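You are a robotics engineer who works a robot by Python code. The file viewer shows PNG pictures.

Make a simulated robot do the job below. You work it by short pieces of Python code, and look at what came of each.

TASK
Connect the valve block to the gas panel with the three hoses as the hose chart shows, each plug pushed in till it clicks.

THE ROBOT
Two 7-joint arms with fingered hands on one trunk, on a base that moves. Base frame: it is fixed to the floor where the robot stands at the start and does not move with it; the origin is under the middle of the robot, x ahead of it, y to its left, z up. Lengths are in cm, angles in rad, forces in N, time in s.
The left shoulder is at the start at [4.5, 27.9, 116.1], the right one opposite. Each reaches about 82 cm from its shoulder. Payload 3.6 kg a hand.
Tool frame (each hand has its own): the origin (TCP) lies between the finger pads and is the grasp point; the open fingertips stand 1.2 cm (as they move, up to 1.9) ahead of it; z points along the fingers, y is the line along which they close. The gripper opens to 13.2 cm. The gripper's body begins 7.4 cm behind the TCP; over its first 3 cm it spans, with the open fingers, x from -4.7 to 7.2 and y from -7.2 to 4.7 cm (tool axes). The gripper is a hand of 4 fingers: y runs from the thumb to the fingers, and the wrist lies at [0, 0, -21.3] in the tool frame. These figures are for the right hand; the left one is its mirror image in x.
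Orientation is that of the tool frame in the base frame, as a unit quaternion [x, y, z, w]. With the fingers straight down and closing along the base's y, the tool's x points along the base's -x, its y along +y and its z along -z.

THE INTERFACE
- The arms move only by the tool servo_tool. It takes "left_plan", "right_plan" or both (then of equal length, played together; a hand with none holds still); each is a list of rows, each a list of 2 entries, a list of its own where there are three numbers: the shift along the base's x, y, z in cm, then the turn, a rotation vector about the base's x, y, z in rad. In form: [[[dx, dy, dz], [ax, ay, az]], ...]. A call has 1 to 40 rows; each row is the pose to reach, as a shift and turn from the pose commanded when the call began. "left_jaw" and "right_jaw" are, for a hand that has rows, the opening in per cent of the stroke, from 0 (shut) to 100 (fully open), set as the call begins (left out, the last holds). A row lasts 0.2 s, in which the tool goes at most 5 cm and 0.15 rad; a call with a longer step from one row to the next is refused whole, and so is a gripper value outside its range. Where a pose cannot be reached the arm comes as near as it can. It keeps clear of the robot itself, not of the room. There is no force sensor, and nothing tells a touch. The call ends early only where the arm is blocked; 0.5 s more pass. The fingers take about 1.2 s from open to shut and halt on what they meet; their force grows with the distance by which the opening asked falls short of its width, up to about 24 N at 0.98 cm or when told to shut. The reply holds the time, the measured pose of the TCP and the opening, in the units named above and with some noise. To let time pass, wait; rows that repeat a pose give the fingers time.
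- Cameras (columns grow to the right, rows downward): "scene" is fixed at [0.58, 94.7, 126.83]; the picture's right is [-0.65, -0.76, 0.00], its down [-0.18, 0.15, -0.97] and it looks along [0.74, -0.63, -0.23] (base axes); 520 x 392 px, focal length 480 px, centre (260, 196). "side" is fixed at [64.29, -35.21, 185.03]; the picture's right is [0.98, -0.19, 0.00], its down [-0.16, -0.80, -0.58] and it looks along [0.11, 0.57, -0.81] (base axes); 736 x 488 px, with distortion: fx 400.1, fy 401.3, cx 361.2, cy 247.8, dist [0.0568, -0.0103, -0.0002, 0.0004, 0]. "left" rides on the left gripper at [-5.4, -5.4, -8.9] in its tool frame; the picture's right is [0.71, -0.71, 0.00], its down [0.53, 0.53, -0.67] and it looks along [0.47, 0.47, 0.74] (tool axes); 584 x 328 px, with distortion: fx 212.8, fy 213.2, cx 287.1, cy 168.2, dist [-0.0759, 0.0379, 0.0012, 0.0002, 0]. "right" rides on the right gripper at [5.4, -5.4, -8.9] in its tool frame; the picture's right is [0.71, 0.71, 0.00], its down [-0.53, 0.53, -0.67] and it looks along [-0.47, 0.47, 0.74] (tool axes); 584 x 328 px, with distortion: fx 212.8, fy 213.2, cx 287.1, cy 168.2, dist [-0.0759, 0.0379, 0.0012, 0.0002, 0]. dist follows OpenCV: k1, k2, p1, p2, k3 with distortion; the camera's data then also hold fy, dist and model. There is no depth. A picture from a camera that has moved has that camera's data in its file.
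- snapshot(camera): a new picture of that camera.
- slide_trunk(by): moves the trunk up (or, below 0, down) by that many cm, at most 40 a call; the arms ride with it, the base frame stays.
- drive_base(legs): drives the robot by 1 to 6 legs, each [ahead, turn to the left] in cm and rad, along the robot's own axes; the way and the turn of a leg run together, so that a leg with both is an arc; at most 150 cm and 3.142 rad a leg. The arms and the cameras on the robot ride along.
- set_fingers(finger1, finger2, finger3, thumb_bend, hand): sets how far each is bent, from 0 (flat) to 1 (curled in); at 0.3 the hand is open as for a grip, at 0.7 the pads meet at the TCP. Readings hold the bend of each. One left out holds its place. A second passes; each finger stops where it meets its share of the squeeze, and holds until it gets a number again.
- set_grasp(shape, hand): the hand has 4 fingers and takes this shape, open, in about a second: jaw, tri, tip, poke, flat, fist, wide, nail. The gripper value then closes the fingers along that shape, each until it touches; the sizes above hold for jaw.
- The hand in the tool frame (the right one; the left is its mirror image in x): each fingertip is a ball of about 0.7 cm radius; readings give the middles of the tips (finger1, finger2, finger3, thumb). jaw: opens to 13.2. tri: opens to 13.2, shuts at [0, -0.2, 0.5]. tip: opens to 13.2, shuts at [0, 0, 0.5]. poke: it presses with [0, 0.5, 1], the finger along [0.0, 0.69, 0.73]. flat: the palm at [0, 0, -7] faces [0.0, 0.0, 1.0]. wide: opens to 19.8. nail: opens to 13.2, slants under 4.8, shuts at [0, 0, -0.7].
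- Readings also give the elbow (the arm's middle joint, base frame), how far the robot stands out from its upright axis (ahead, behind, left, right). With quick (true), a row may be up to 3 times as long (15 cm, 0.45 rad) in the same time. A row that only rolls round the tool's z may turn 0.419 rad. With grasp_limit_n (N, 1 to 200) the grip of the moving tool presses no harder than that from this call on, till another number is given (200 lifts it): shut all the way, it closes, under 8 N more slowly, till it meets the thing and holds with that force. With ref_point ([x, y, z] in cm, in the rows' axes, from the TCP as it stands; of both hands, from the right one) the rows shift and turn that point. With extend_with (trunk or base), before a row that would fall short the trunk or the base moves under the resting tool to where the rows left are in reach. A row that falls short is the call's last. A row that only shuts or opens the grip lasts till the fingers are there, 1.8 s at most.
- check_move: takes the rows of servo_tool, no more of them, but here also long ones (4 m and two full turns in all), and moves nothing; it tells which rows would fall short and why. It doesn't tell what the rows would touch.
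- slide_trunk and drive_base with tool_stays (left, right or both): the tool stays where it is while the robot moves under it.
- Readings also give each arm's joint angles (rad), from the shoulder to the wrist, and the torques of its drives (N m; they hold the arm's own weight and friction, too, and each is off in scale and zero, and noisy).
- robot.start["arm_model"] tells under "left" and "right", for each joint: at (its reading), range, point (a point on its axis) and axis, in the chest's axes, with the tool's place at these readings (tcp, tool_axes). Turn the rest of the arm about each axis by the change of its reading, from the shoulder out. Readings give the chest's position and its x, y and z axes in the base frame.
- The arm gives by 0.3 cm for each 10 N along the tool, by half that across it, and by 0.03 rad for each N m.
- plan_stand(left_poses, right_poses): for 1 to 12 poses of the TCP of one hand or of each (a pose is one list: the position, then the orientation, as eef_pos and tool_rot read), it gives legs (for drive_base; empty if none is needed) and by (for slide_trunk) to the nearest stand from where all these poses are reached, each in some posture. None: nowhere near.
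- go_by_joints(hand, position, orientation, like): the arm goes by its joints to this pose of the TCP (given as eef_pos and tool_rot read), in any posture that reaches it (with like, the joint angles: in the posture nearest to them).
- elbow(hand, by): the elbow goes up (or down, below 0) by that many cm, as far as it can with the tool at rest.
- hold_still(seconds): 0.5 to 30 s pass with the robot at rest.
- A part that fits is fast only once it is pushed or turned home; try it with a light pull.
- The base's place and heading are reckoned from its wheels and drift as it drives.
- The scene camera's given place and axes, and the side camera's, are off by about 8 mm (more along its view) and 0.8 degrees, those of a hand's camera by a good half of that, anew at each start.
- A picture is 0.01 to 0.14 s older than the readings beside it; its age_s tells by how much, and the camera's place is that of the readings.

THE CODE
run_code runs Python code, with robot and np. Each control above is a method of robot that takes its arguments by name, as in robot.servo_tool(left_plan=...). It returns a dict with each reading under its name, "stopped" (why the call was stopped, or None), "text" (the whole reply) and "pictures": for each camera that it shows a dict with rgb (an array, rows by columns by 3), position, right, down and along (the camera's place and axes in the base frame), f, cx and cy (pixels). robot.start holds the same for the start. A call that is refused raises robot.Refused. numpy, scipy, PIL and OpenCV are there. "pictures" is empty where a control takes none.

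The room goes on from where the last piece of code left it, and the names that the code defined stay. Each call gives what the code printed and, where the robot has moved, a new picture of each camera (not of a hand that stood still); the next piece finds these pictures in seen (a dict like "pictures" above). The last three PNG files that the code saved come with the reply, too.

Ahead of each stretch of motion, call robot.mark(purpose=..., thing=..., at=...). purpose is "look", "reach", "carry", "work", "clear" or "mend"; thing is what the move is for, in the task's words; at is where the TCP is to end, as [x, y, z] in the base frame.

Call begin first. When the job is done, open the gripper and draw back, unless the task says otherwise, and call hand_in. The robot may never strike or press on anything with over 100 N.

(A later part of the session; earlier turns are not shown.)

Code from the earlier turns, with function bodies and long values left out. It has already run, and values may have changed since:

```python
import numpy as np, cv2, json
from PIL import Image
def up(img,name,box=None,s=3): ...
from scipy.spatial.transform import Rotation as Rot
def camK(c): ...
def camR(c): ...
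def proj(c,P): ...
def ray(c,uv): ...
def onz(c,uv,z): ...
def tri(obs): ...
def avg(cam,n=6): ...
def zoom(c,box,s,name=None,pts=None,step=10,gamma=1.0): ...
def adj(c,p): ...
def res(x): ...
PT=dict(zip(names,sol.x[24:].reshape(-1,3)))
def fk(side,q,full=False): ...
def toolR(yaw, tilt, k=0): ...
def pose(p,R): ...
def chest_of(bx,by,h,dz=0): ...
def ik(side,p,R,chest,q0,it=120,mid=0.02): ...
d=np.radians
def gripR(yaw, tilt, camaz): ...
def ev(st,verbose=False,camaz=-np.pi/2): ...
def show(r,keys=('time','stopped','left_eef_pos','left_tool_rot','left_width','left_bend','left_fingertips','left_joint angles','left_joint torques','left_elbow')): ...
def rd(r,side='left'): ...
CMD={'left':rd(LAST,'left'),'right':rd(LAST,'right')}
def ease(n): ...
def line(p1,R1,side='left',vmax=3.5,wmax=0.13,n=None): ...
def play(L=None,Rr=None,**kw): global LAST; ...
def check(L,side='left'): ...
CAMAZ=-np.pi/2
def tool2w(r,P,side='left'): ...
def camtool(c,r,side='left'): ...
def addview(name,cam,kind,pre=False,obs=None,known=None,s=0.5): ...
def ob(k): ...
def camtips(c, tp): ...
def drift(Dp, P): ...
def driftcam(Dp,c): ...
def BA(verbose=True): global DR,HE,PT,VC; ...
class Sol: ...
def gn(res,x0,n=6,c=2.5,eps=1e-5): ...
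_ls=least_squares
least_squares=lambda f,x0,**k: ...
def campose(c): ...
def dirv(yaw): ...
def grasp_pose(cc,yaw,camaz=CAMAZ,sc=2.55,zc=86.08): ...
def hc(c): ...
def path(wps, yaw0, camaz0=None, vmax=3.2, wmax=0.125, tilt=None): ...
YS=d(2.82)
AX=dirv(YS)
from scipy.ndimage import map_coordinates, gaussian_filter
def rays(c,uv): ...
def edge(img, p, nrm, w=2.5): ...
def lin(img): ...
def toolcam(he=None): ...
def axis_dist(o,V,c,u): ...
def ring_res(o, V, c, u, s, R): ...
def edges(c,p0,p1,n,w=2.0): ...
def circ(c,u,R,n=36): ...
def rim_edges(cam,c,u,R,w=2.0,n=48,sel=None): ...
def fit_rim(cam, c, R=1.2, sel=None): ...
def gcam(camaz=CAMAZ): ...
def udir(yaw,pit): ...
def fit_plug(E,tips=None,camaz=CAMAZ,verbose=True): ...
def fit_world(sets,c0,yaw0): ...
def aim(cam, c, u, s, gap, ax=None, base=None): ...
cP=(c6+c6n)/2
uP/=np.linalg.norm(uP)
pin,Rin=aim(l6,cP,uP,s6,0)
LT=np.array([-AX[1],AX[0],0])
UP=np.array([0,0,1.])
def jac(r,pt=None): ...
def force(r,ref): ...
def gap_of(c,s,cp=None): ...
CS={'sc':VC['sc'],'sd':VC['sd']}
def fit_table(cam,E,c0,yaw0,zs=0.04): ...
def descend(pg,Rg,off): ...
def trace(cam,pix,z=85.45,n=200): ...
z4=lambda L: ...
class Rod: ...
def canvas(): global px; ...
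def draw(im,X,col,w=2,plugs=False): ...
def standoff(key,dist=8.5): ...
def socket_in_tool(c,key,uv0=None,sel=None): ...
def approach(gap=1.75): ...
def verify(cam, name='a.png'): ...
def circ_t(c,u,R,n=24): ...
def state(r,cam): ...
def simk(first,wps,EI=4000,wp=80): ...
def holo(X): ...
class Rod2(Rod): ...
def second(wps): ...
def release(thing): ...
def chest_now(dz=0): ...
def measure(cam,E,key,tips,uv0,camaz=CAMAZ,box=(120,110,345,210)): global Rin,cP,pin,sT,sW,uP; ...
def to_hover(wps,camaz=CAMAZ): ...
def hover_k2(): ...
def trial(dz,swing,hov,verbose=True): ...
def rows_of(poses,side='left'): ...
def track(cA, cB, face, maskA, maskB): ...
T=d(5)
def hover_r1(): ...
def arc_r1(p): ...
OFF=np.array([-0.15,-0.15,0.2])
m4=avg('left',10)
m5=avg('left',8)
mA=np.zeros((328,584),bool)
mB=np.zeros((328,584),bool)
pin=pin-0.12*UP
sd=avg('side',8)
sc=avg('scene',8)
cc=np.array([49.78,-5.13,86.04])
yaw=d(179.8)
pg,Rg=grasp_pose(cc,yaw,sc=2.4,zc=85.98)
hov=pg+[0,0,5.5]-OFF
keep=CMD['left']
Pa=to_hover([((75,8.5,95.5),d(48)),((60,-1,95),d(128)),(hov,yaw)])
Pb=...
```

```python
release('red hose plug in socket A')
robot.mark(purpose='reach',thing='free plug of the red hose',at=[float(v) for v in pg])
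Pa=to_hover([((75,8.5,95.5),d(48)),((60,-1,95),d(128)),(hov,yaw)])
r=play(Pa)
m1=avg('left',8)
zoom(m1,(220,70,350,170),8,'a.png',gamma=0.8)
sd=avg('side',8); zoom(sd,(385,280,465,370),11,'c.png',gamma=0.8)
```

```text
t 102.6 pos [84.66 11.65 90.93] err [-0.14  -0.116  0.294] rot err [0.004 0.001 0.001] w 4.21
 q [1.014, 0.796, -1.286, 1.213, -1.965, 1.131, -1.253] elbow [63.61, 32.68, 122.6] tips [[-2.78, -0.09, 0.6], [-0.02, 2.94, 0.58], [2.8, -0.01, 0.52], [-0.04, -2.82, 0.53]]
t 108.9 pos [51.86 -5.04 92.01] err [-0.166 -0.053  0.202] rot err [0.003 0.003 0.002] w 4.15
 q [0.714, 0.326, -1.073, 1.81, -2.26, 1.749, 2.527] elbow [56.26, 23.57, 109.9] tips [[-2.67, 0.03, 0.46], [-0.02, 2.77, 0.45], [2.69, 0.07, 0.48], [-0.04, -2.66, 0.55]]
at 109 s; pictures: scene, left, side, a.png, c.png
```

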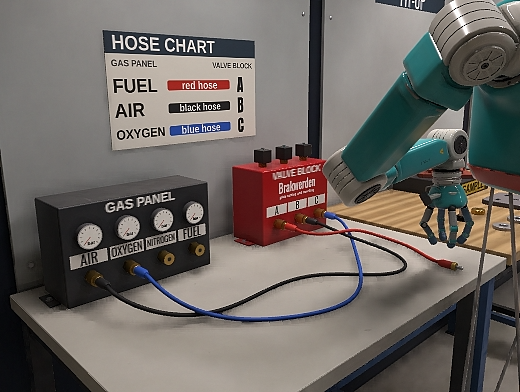

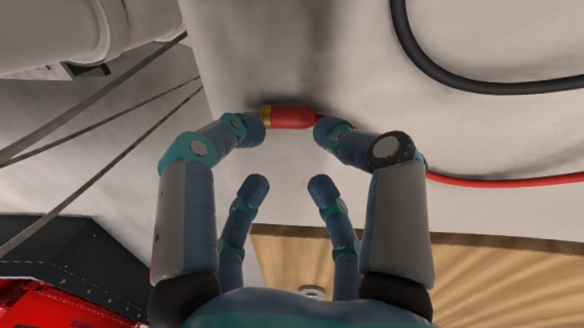

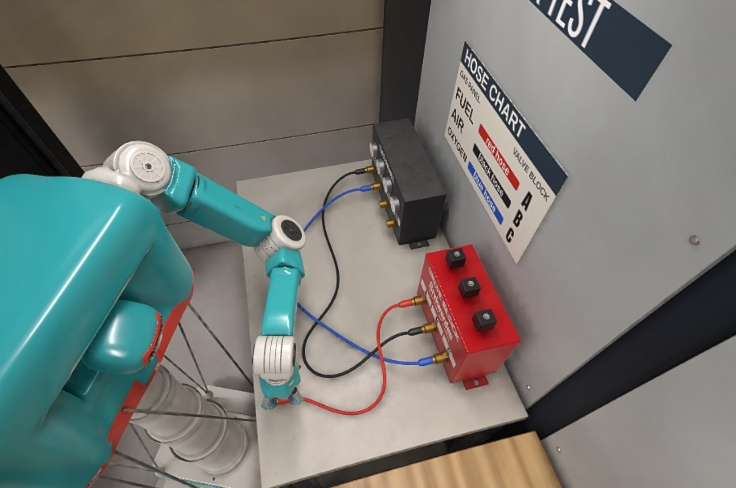

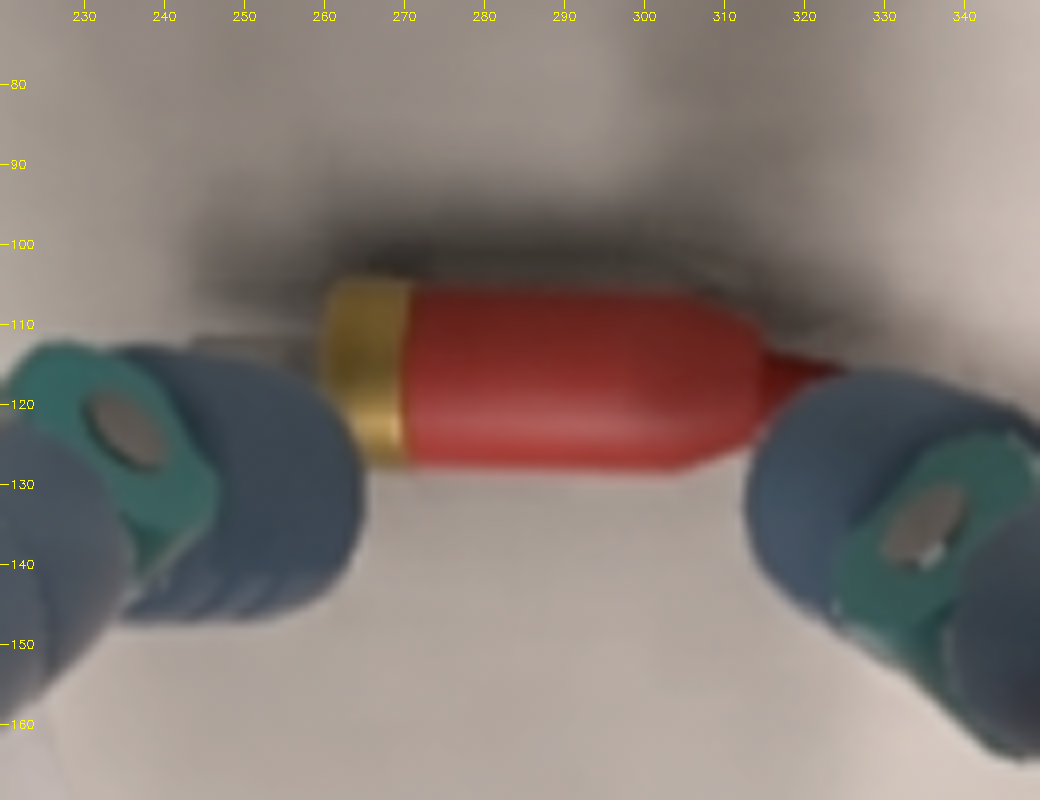

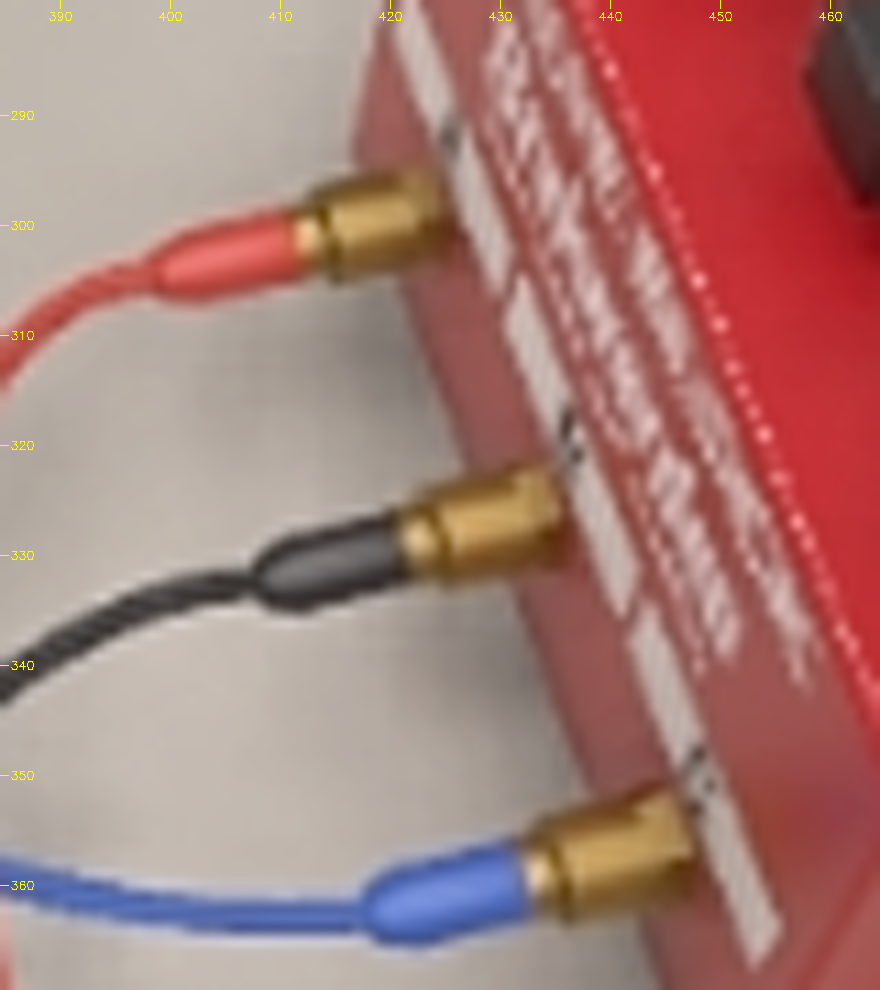

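```python
E={'top':edges(m1,(275,105.3),(301,106.2),10),'bot':edges(m1,(275,127.7),(301,128.7),10),
   'bd':edges(m1,(270.2,110),(269.8,118),4),'fr':edges(m1,(260.5,108),(260,113),3),'bk':edges(m1,(314.5,112),(314.5,119),3)}
print({k:len(v) for k,v in E.items()})
cc,yaw=fit_table(m1,E,cc+0.35*dirv(yaw),yaw)
pg,Rg=grasp_pose(cc,yaw,sc=2.4,zc=85.98)
off=campose(m1)[0]-CMD['left'][0]; print(cc,np.degrees(yaw),pg,off)
zoom(m1,(220,70,350,170),8,'a.png',gamma=0.8,pts=np.vstack([e for e in E.values() if len(e)]))
```

```text
{'top': 10, 'bot': 10, 'bd': 4, 'fr': 3, 'bk': 3}
front [49.218 -5.509 86.032] yaw 180.4 pitch 0.024 cost 3.5 {'top': 0.863, 'bot': 0.864}
[49.568 -5.506 86.024] 180.44159958111922 [51.664 -5.49  86.508] [-0.216 -0.315  0.257]
at 109 s; pictures: a.png
```

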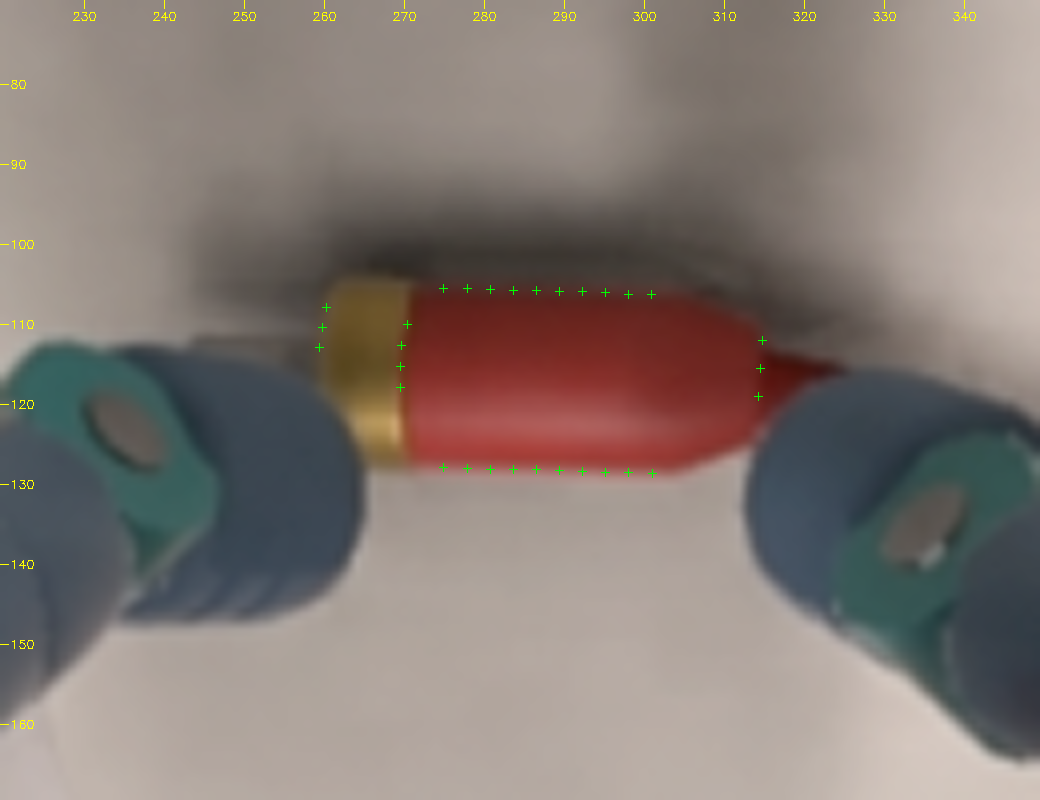

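```python
off[2]=0.23
robot.mark(purpose='reach',thing='free plug of the red hose',at=[float(v) for v in pg])
r=play(descend(pg,Rg,off))
m2=avg('left',8)
zoom(m2,(220,110,350,210),8,'a.png',gamma=0.8)
t_=edges(m2,(282,146),(293,147),5,w=3); b_=edges(m2,(281,175),(293,176.5),5,w=3); print(t_.mean(0),b_.mean(0))
```

```text
t 110.3 pos [51.63 -5.18 86.46] err [-0.25  -0.005  0.182] rot err [0.004 0.004 0.002] w 4.15
 q [0.661, 0.304, -1.136, 1.677, -2.334, 1.62, 2.47] elbow [54.37, 23.95, 108.45] tips [[-2.67, 0.03, 0.46], [-0.02, 2.77, 0.45], [2.69, 0.07, 0.48], [-0.04, -2.66, 0.55]]
[287.556 145.883] [287.057 175.294]
at 110 s; pictures: scene, left, side, a.png
```

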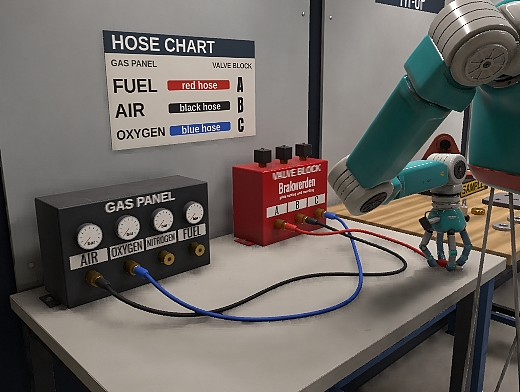

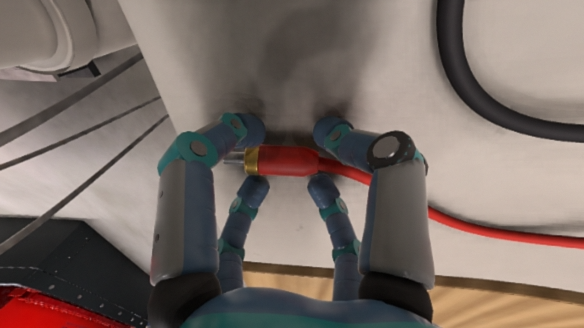

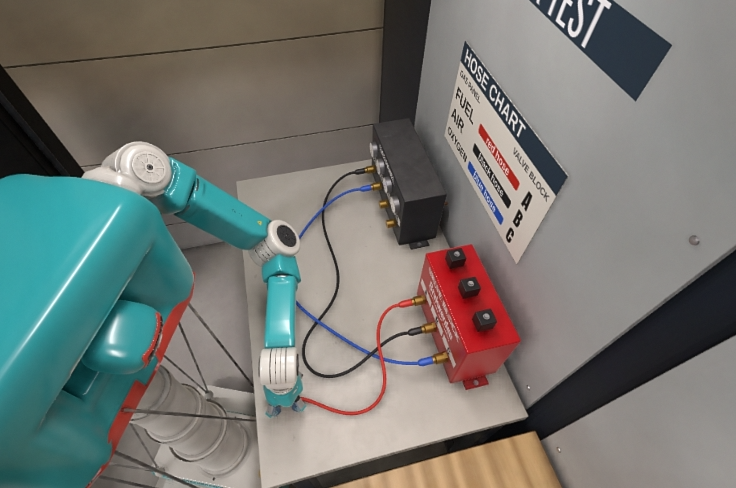

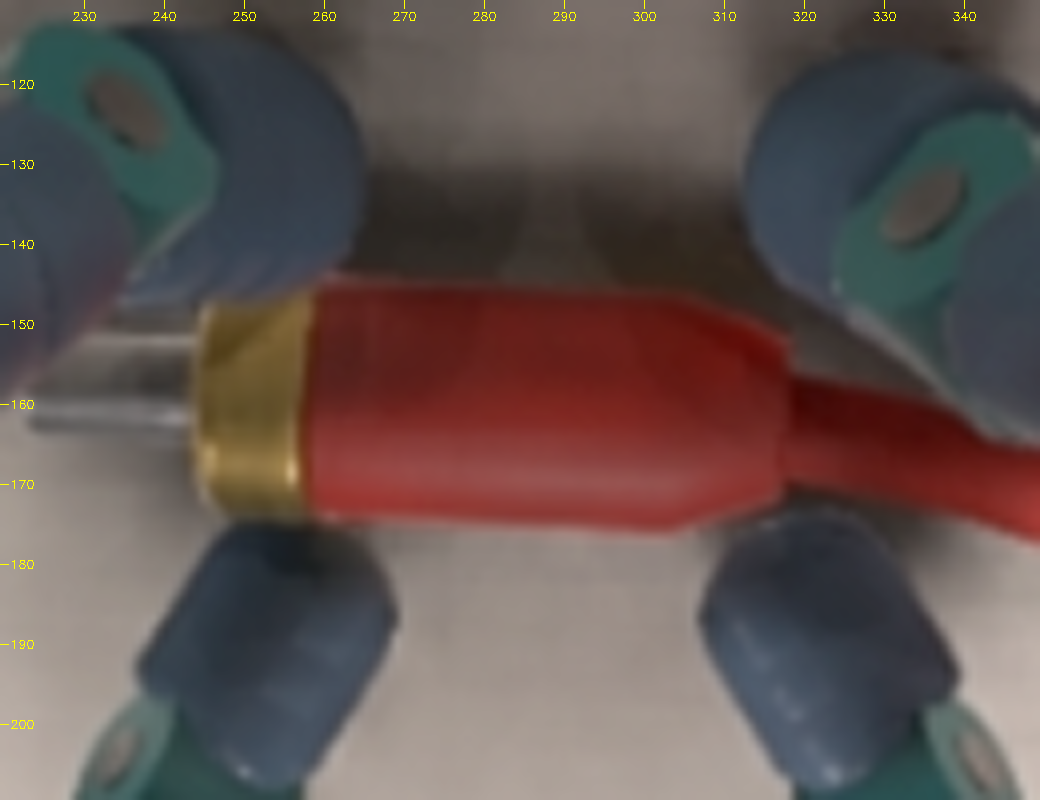

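```python
for nm,m in (('m2',m2),('m4',m4),('m5',m5)):
    t_=edges(m,(282,146),(293,147),8,w=2.5); b_=edges(m,(282,175),(293,176),8,w=2.5); print(nm,t_.mean(0),b_.mean(0),b_[:,1].mean()-t_[:,1].mean())
E={'top':edges(m2,(266,145),(301,146.3),12),'bot':edges(m2,(270,174.6),(301,176.2),12),
   'bd':edges(m2,(258.2,150),(257,162),4),'fr':edges(m2,(244.2,152),(243.5,162),3),'bk':edges(m2,(318.3,153),(317.8,166),3)}
c2,u2=fit_plug(E,None,CAMAZ); print(c2,u2, 'mid',c2-u2*2.4,' r1 held mid',cP-uP*2.4)
fit_table(m2,E,cc+0.35*dirv(yaw),yaw); print(campose(m2)[0]-pg)
```

```text
m2 [287.558 145.865] [287.516 175.326] 29.460600607991324
m4 [287.536 146.102] [287.451 176.035] 29.933649881063502
m5 [287.538 146.077] [287.45  176.048] 29.970995876306034
collar front [ 2.371  0.107 -0.869] yaw 0.000 pitch -0.079 axis at x=0 [ 0.     0.106 -0.68 ] tip [ 3.667  0.107 -0.971] cost 11.4
{'top': 0.872, 'bot': 0.868} {'bd': 0.69, 'fr': -0.04, 'bk': 4.04}
[-1.601  1.752  0.869] [-0.705  0.705  0.079] mid [0.09  0.06  0.679]  r1 held mid [-0.072  0.171  0.613]
front [49.237 -5.399 85.967] yaw 179.4 pitch 0.035 cost 11.2 {'top': 0.858, 'bot': 0.862}
[-0.     0.075 -0.055]
at 110 s; pictures: none, as the robot has not moved
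```

```python
r=play([CMD['left']]*2,left_jaw=0)
m3=avg('left',8)
zoom(m3,(220,110,350,210),8,'a.png',gamma=0.8)
t_=edges(m3,(282,146),(293,147),8,w=2.5); b_=edges(m3,(282,175),(293,176),8,w=2.5); print(t_.mean(0),b_.mean(0),b_[:,1].mean()-t_[:,1].mean())
```

```text
t 111.8 pos [51.71 -5.32 86.57] err [-0.17  -0.145  0.292] rot err [0.001 0.003 0.002] w 2.25
 q [0.661, 0.305, -1.136, 1.679, -2.334, 1.62, 2.47] elbow [54.37, 23.95, 108.45] tips [[-1.73, 0.04, 0.6], [0.02, 1.6, 0.48], [1.58, 0.02, 0.39], [-0.01, -1.63, 0.45]]
[287.482 146.699] [287.455 175.998] 29.298767961940314
at 112 s; pictures: scene, left, side, a.png
```

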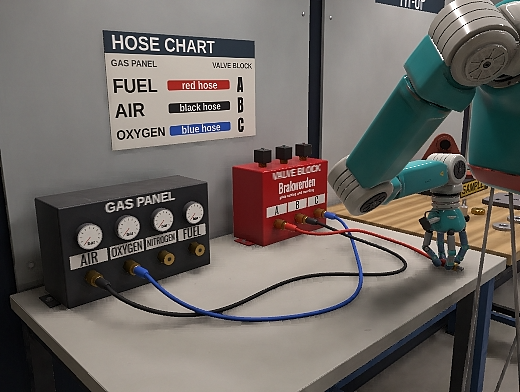

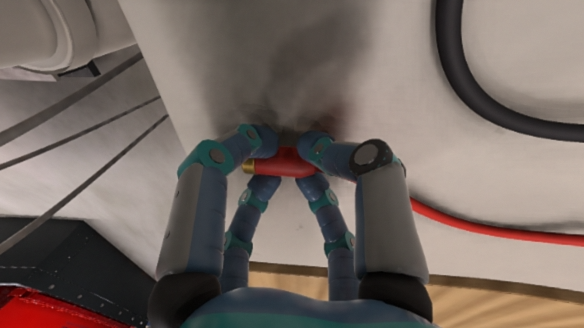

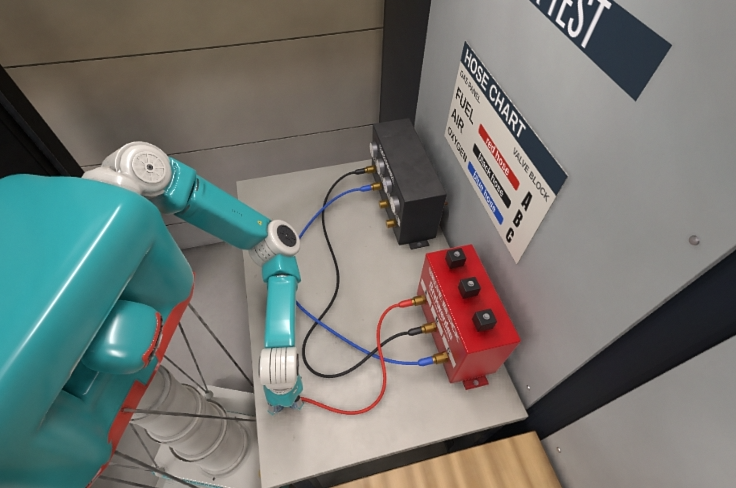

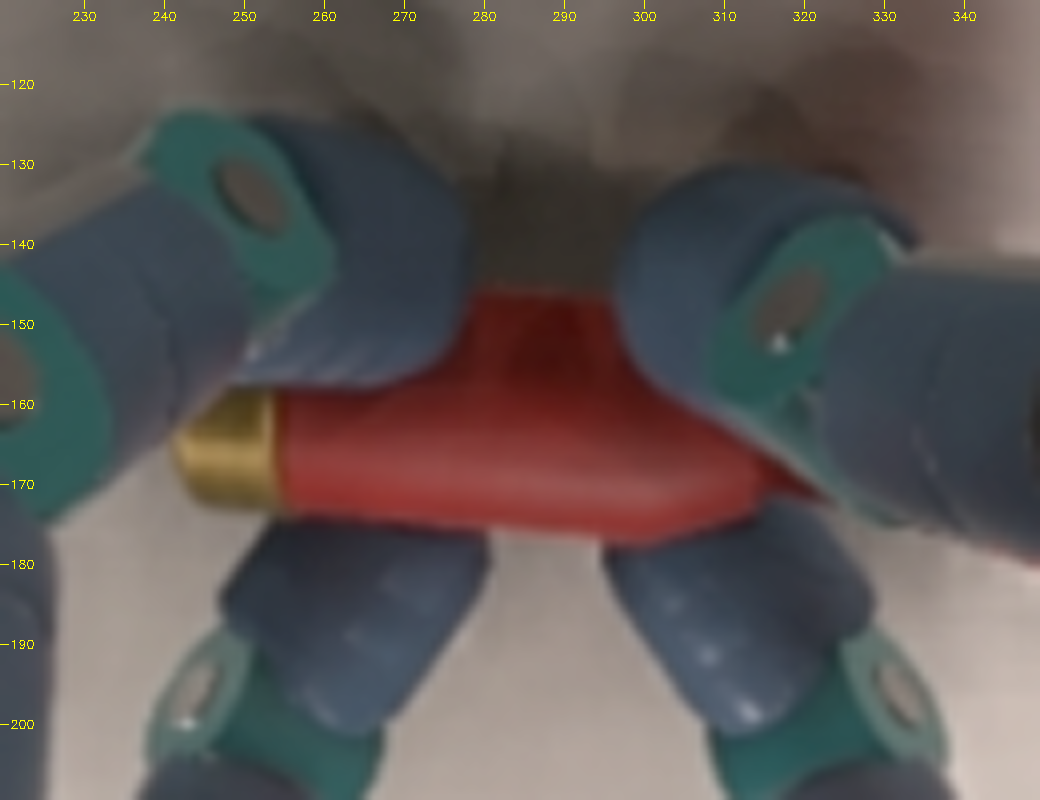

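```python
p0=CMD['left'][0]
Pb=path([(p0+[0,0.4,4],yaw-d(3)),((54,6,94),d(115)),((58,22,95),d(75)),((67,35,93),d(28)),(standoff('FUEL')-OFF,YS)],yaw)
r=check(Pb); assert 'every row' in r['text']
robot.mark(purpose='carry',thing='red hose plug to the FUEL socket',at=[float(v) for v in standoff('FUEL')])
r=play(Pb); ST=r
m4=avg('left',10)
zoom(m4,(120,110,345,210),7,'a.png',gamma=0.6)
```

```text
every row is in reach
left fingertips at the last pose, as now bent (base frame): [[79.3, 37.2, 90.6], [79.1, 39.5, 90.5], [76.9, 39.3, 90.5], [77.0, 37.1, 90.5]]
t 118.3 pos [77.95 38.23 91.05] err [-0.209 -0.168  0.328] rot err [-0.     0.004  0.003] w 2.35
 q [0.82, 1.435, -1.433, 1.52, -1.614, 0.848, -1.628] elbow [55.7, 49.09, 129.77] tips [[-1.73, 0.04, 0.6], [0.02, 1.6, 0.48], [1.58, 0.02, 0.39], [-0.01, -1.63, 0.45]]
at 118 s; pictures: scene, left, side, a.png
```

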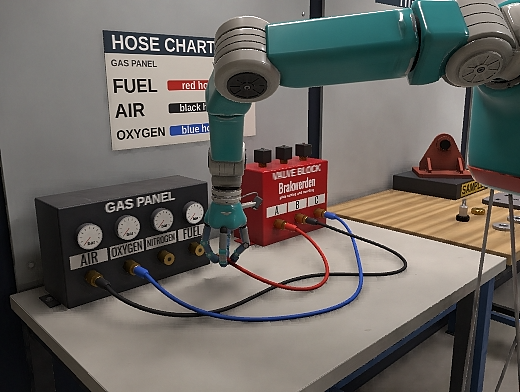

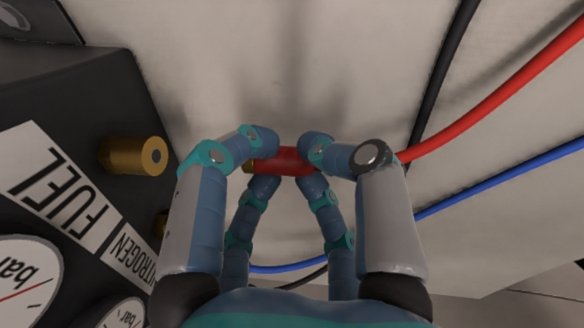

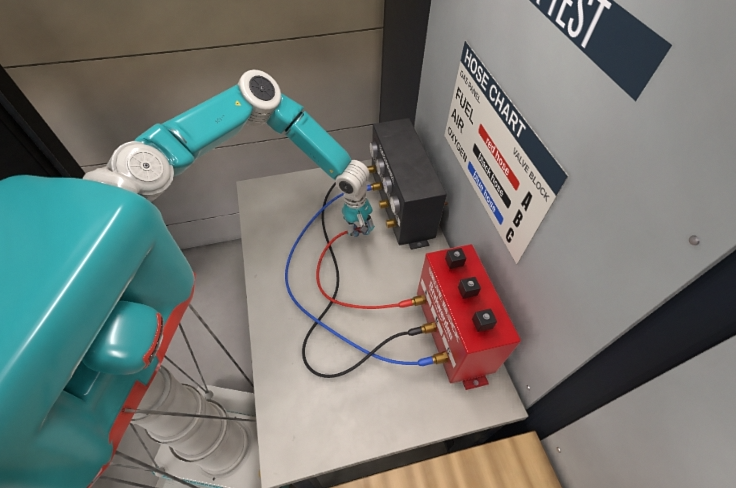

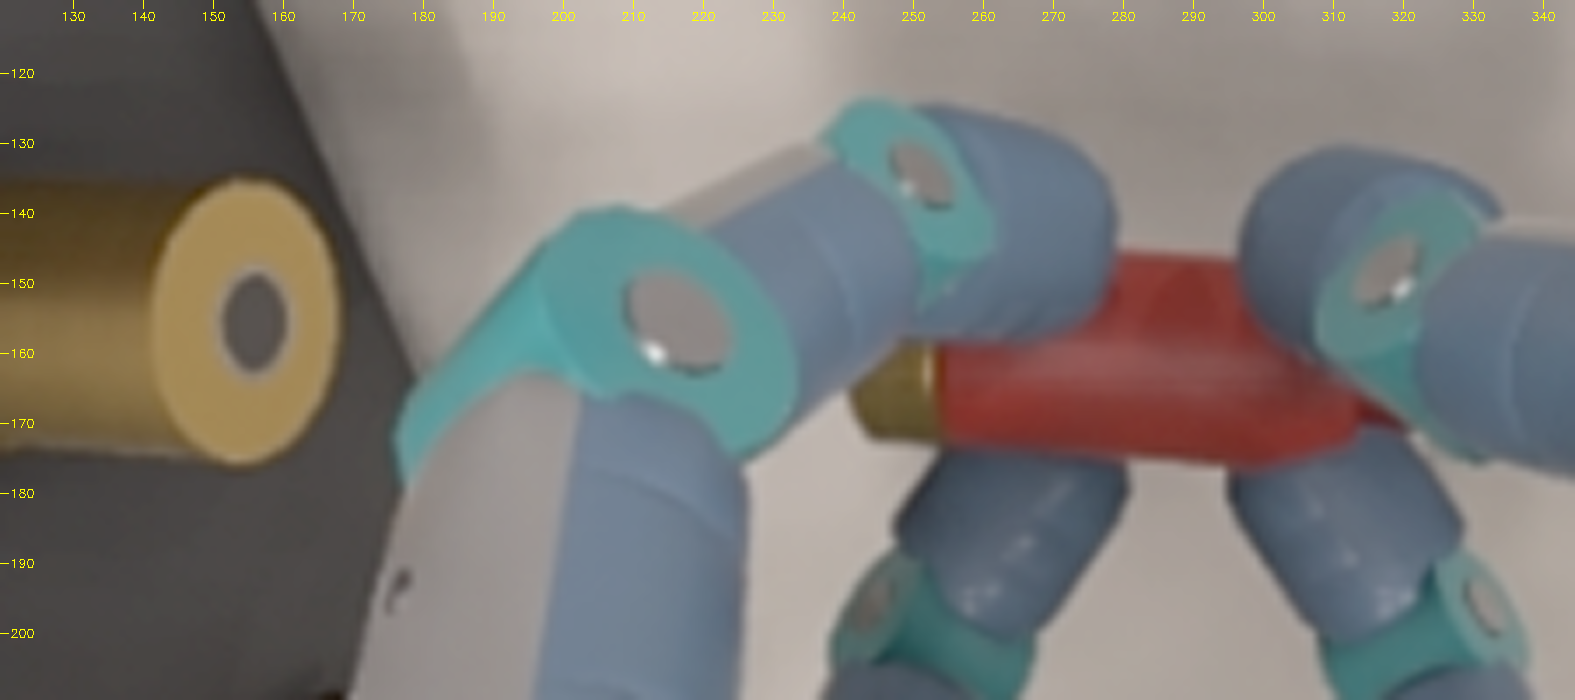

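```python
E={'top':edges(m4,(281,145.7),(294,146.6),8),'bot':edges(m4,(281,175.2),(293,176.1),8),'cb':edges(m4,(245,172.3),(252,172.8),4),
   'bd':edges(m4,(253.5,160),(254,170),4),'fr':edges(m4,(241.3,166.5),(242.6,169.5),2),'bk':edges(m4,(313.5,167),(313.3,170),2)}
print({k:len(v) for k,v in E.items()})
measure(m4,E,'FUEL',ST['left_fingertips'],(156,155.7))
print(sW,PT['FUEL'],pin,cP,uP)
```

```text
{'top': 8, 'bot': 8, 'cb': 4, 'bd': 4, 'fr': 2, 'bk': 1}
collar front [ 2.541  0.018 -0.871] yaw 0.004 pitch -0.128 axis at x=0 [ 0.     0.007 -0.544] tip [ 3.831  0.023 -1.037] cost 3.8
{'top': 0.864, 'bot': 0.864, 'cb': 0.915} {'bd': 0.7, 'fr': -0.02, 'bk': 4.03}
collar front [ 2.556  0.054 -0.911] yaw 0.001 pitch -0.122 axis at x=0 [ 0.     0.052 -0.597] tip [ 3.846  0.054 -1.07 ] cost 2.8
{'top': 0.869, 'bot': 0.869, 'cb': 0.916} {'bd': 0.7, 'fr': -0.02, 'bk': 4.05}
FUEL seen at [86.349 38.802 90.423] R 1.270 vs map [-0.15   0.136  0.051]
to go 5.809675511123381 left 0.21417567892221645 up -0.020232656780365232 turn [ 0.002 -0.043 -0.004] off [-0.238 -0.255  0.287]
[86.349 38.802 90.423] [86.499 38.666 90.372] [83.951 38.897 90.702] [-1.777  1.827  0.891] [-0.7    0.703  0.125]
at 118 s; pictures: a.png
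```

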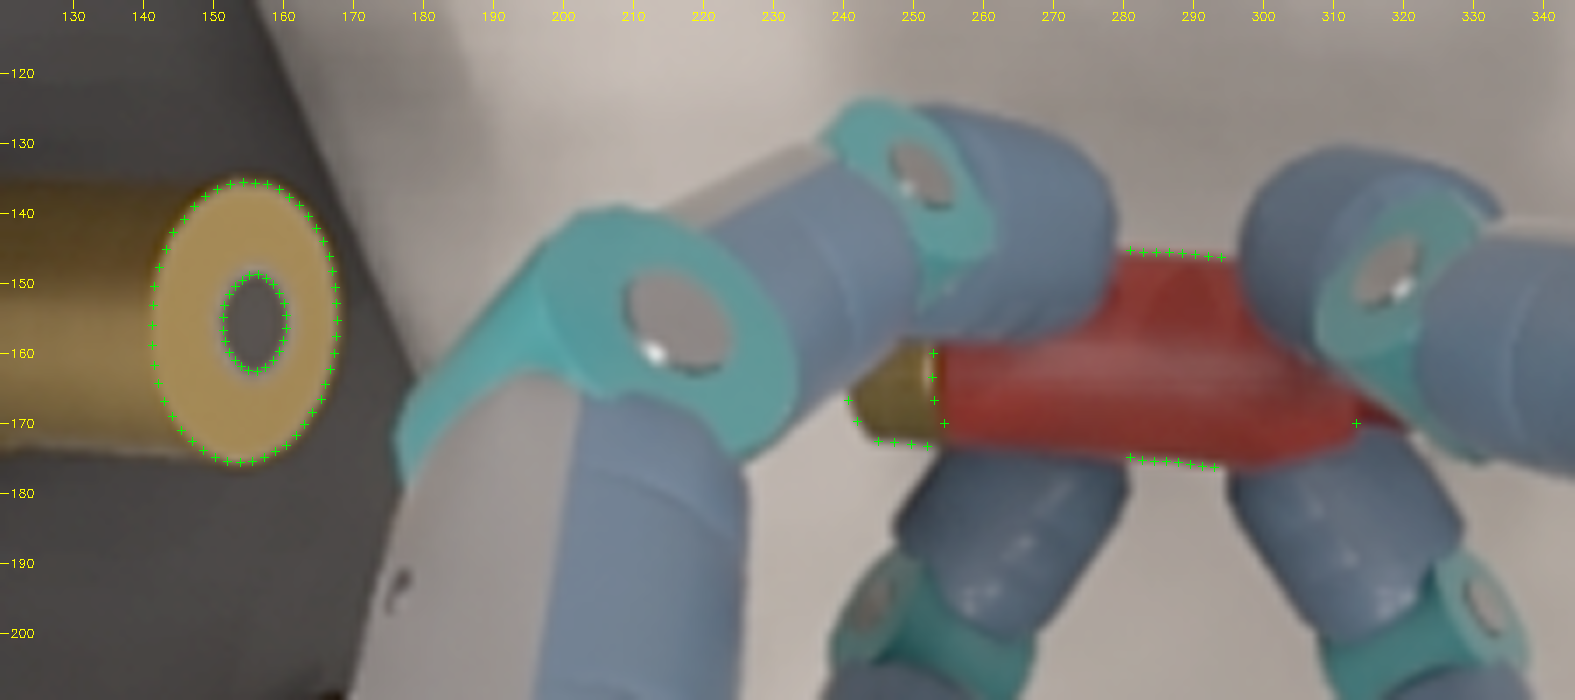

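```python
robot.mark(purpose='carry',thing='red hose plug to the FUEL socket',at=[float(v) for v in pin-AX*1.8])
r=play(approach(1.8)); REF=r
m5=avg('left',10); verify(m5)
print(mA.shape,mA.sum(),mB.sum())
Image.fromarray(np.vstack([(m4['rgb']*(0.4+0.6*mA[...,None])).astype(np.uint8),(m5['rgb']*(0.4+0.6*mB[...,None])).astype(np.uint8)])).save('b.png')
```

```text
t 119.8 pos [81.97 38.87 90.84] err [-0.184  0.061  0.138] rot err [0.002 0.001 0.003] w 2.35
 q [0.834, 1.358, -1.407, 1.349, -1.578, 0.846, -1.737] elbow [56.8, 47.52, 128.57] tips [[-1.69, -0.04, 0.38], [0.02, 1.6, 0.48], [1.58, 0.02, 0.39], [-0.01, -1.63, 0.45]]
gap,left,up by readings [ 1.834 -0.311  0.081]
socket top edge, seen minus aligned (px) [ 4.  -1.3  4.  -0.9 -0.5 -0.4 -0. ]
(328, 584) 33760 40470
at 120 s; pictures: scene, left, side, a.png, b.png
```

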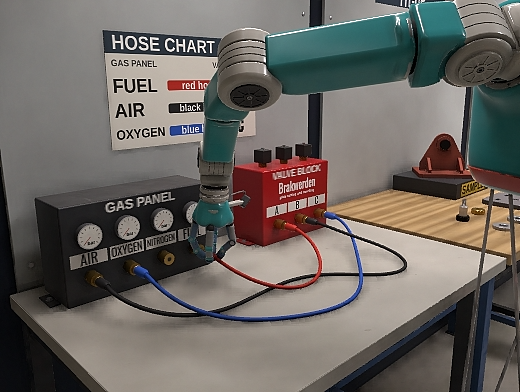

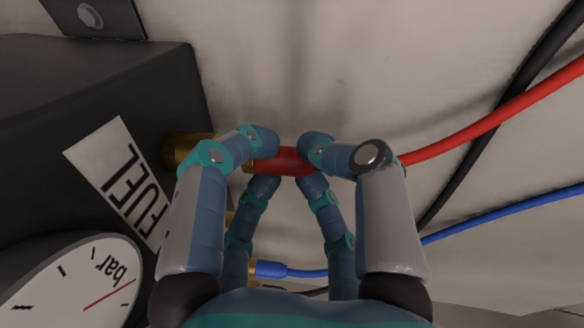

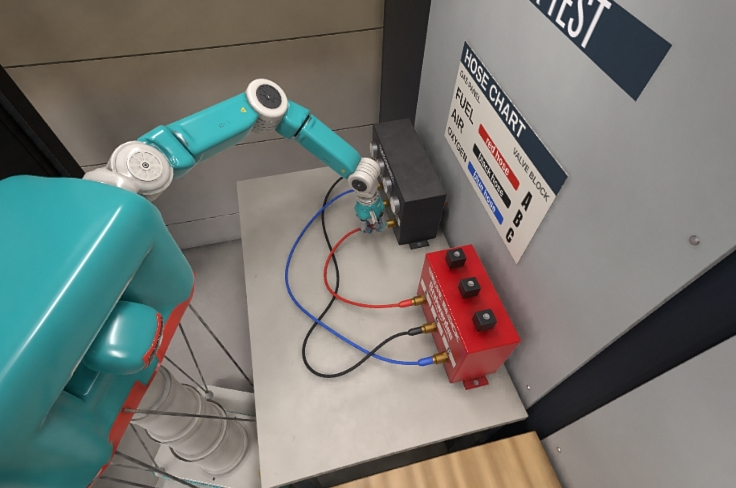

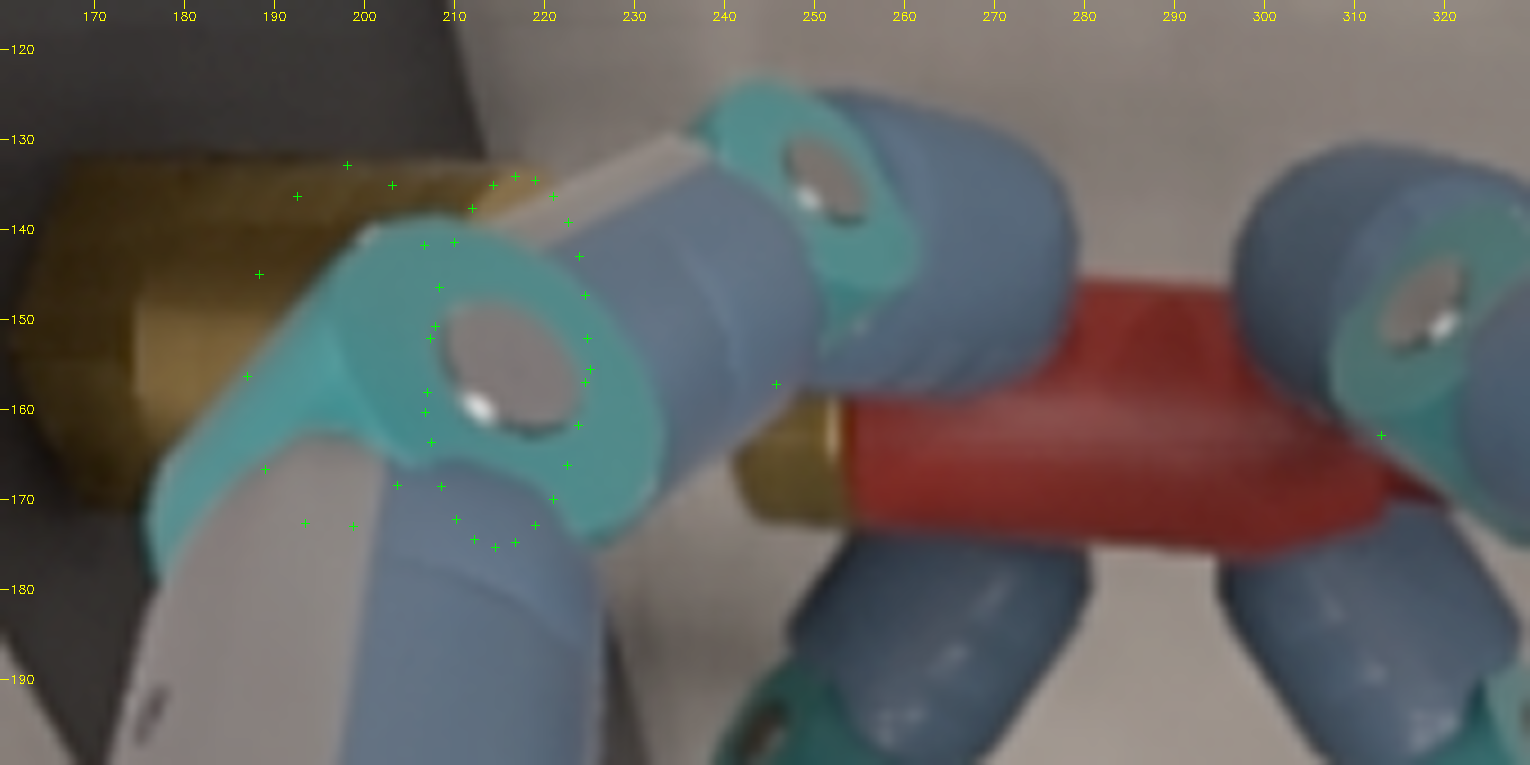

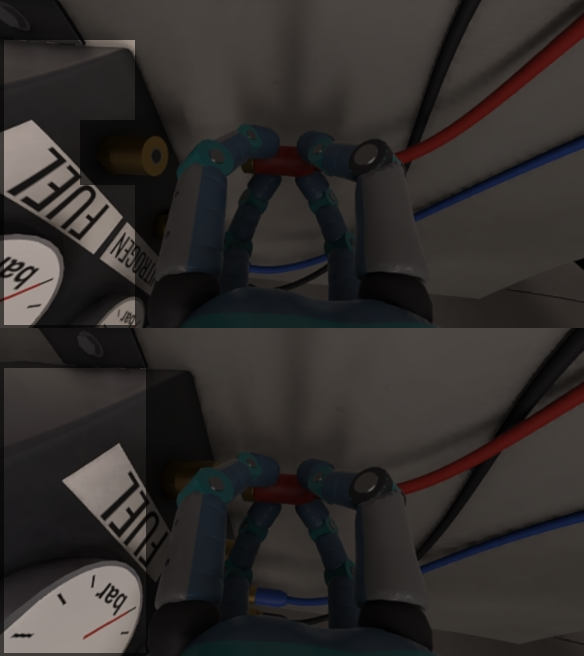

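```python
def poly(pts):
    m=np.zeros((328,584),np.uint8); cv2.fillPoly(m,[np.array(pts,np.int32)],1); return m>0
mA2=poly([(4,125),(36,112),(130,218),(95,262),(4,200)]); mB2=poly([(55,150),(122,108),(176,195),(156,258)])
v=track(m4,m5,sW+2.95*AX,mA2,mB2)
mA3=mA2|poly([(4,60),(130,40),(150,100),(140,110),(120,60),(4,80)])
for i in range(3):
    mm=avg('left',6); print(gap_of(mm,sW))
print(edges(m5,(180,132),(210,132.5),7,w=3)); print(edges(m5,(216,133),(219,133),3,w=2))
g=gap_of(m5,sW)[0]; o=toolcam()['position']
for k in (0,0.5,1,1.5,2.0,2.4):
    c=cP+uP*(g+k); n=np.cross(uP,c-o); n/=np.linalg.norm(n)
    cand=proj(toolcam(),[c+1.256*n,c-1.256*n]); print(k,cand[np.argmin(cand[:,1])])
```

```text
2312 px; shift [-0.712 -0.279  0.153] rot [-0.    -0.     0.004] cost 2038 => socket from tip: ahead 1.29 left -0.09 up -0.07
[ 1.834 -0.311  0.081]
[ 1.834 -0.311  0.081]
[ 1.834 -0.311  0.081]
[[180.023 130.6  ]
 [185.013 131.283]
 [189.985 133.067]
 [194.992 132.75 ]
 [199.997 132.533]
 [205.002 132.317]
 [210.003 132.3  ]]
[[216.  132.9]
 [217.5 133.3]
 [219.  133.4]]
0 [218.33 134.19]
0.5 [210.595 133.673]
1 [202.956 133.166]
1.5 [195.411 132.67 ]
2.0 [187.961 132.183]
2.4 [182.066 131.8  ]
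at 120 s; pictures: none, as the robot has not moved
```

```python
for dep in (2.6,2.8,3.1,3.3):
    print(dep,end=' '); track(m4,m5,sW+dep*AX,mA2,mB2)
A=hc(m4);B=hc(m5)
uv=np.array([[32,121.],[122,216],[93,253],[54,168],[44,216]]); V=rays(A,uv); face=sW+2.95*AX
X=A['position']+V*(((face-A['position'])@AX)/(V@AX))[:,None]
a=zoom(m4,(0,100,180,270),4,pts=uv); b=zoom(m5,(0,100,180,270),4,pts=proj(B,X))
Image.fromarray(np.hstack([a,b])).save('a.png')
```

```text
2.6 2339 px; shift [ 1.424 -0.462 -0.104] rot [-0.001 -0.001 -0.002] cost 2201 => socket from tip: ahead -0.89 left 0.24 up 0.19
2.8 2333 px; shift [ 0.343  1.149 -0.508] rot [-0.001  0.001 -0.003] cost 2071 => socket from tip: ahead 0.12 left -1.42 up 0.60
3.1 2294 px; shift [ 2.89  -0.218 -1.369] rot [ 0.     0.001 -0.004] cost 2222 => socket from tip: ahead -2.36 left 0.06 up 1.45
3.3 2263 px; shift [ 0.462 -0.113 -0.029] rot [-0.    -0.    -0.001] cost 2089 => socket from tip: ahead 0.07 left -0.17 up 0.11
at 120 s; pictures: a.png
```

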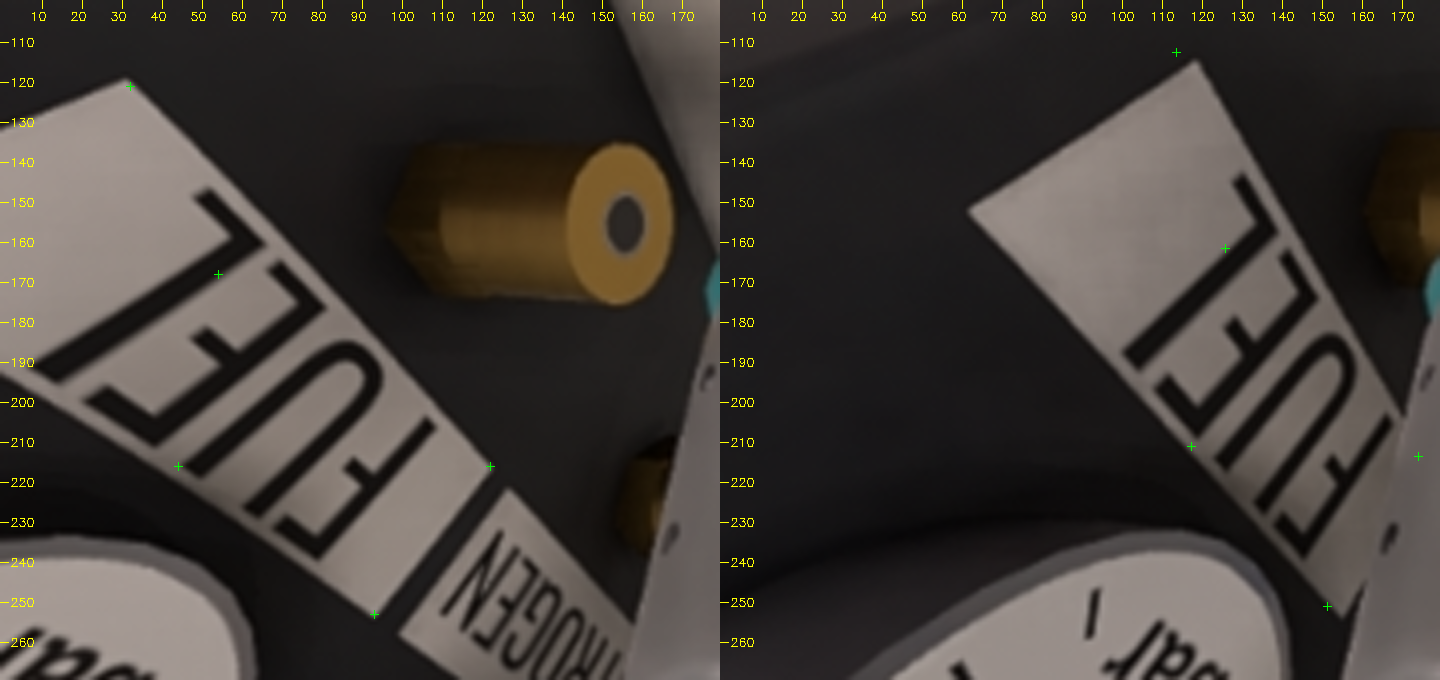

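```python
def track2(cA,cB,face,maskA,maskB):
    A=hc(cA); B=hc(cB); x=np.r_[np.zeros(6),1,0]
    def cam(x):
        c=dict(B); dR=Rot.from_rotvec(x[3:6]).as_matrix(); c['position']=B['position']+x[:3]
        for k in('right','down','along'): c[k]=dR@B[k]
        return c
    g1=cv2.GaussianBlur(cA['rgb'].astype(np.float32)[...,1],(0,0),1.0)
    gy,gx=np.gradient(g1); yy,xx=np.nonzero((np.hypot(gx,gy)>4)&maskA); uv=np.c_[xx,yy].astype(float)[::2]
    V=rays(A,uv); X=A['position']+V*(((face-A['position'])@AX)/(V@AX))[:,None]
    ub=proj(B,X)+[5.5,3.5]; ok=(ub[:,0]>4)&(ub[:,0]<579)&(ub[:,1]>4)&(ub[:,1]<323); ok[ok]=maskB[ub[ok,1].astype(int),ub[ok,0].astype(int)]
    X=X[ok]; uv=uv[ok]; tgt=ub[ok]
    x[:3]=_ls(lambda t:(proj(cam(np.r_[t,np.zeros(3)]),X[::20])-tgt[::20]).ravel(),np.zeros(3),diff_step=None).x
    for sg in (2.0,1.0):
        gA=cv2.GaussianBlur(cA['rgb'].astype(np.float32)[...,1],(0,0),sg); gB=cv2.GaussianBlur(cB['rgb'].astype(np.float32)[...,1],(0,0),sg)
        Ia=map_coordinates(gA,[uv[:,1],uv[:,0]],order=1)
        def f(x):
            u=proj(cam(x),X); return np.r_[(map_coordinates(gB,[u[:,1],u[:,0]],order=1,mode='nearest')*x[6]+x[7]-Ia)/8/np.sqrt(len(X)/200),x[:3]/.15,x[3:6]/.003]
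        s=gn(f,x,n=25,eps=2e-4); x=s.x
    c=cam(x); p,R=campose(cB); tip=p+R@(cP+1.3*uP); tip2=c['position']+Rot.from_rotvec(x[3:6]).as_matrix()@(tip-B['position'])
    v=sW-tip2; print(len(X),'px; shift',x[:3],'rot',x[3:6],'cost %.0f'%s.cost,'=> socket from tip: ahead %.2f left %.2f up %.2f'%(v@AX,v@LT,v[2])); return v
mB2=poly([(55,150),(122,108),(170,195),(153,250)])
for dep in (2.7,2.85,2.95,3.1,3.3):
    print(dep,end=' '); track2(m4,m5,sW+dep*AX,mA2,mB2)
```

```text
2.7 2211 px; shift [ 0.106 -0.149 -0.031] rot [-0.    -0.001 -0.001] cost 86 => socket from tip: ahead 0.41 left -0.15 up 0.10
2.85 2196 px; shift [ 0.151 -0.139 -0.031] rot [-0.    -0.001 -0.001] cost 89 => socket from tip: ahead 0.37 left -0.16 up 0.11
2.95 2183 px; shift [ 0.182 -0.134 -0.031] rot [-0.    -0.001 -0.001] cost 91 => socket from tip: ahead 0.34 left -0.16 up 0.11
3.1 2168 px; shift [ 0.226 -0.125 -0.031] rot [-0.001 -0.001 -0.001] cost 93 => socket from tip: ahead 0.29 left -0.16 up 0.11
3.3 2137 px; shift [ 0.287 -0.111 -0.026] rot [-0.001 -0.001 -0.002] cost 92 => socket from tip: ahead 0.23 left -0.17 up 0.11
at 120 s; pictures: none, as the robot has not moved
```

```python
pin=pin-0.16*LT+0.09*UP
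robot.mark(purpose='work',thing='red hose plug into the FUEL socket',at=[float(v) for v in pin])
r=play([(pin-AX*g,Rin) for g in (1.7,1.4,1.0,0.65,0.35)])
m6=avg('left',6); state(r,m6)
zoom(m6,(120,110,345,210),5,'a.png',gamma=0.7)
zoom(m6,(215,145,275,190),18,'b.png',gamma=0.6)
```

```text
t 121.3 pos [83.08 38.61 90.95] err [-0.53  -0.11   0.158] rot err [0.002 0.007 0.001] w 2.35
 q [0.848, 1.325, -1.396, 1.283, -1.55, 0.874, -1.782] elbow [57.83, 46.77, 128.05] tips [[-1.69, -0.04, 0.38], [0.02, 1.6, 0.48], [1.58, 0.02, 0.39], [-0.01, -1.63, 0.45]]
gap,left,up [ 0.821  0.082 -0.049] force along 8.9 left 1.7 up -1.5
at 121 s; pictures: scene, left, side, a.png, b.png
```

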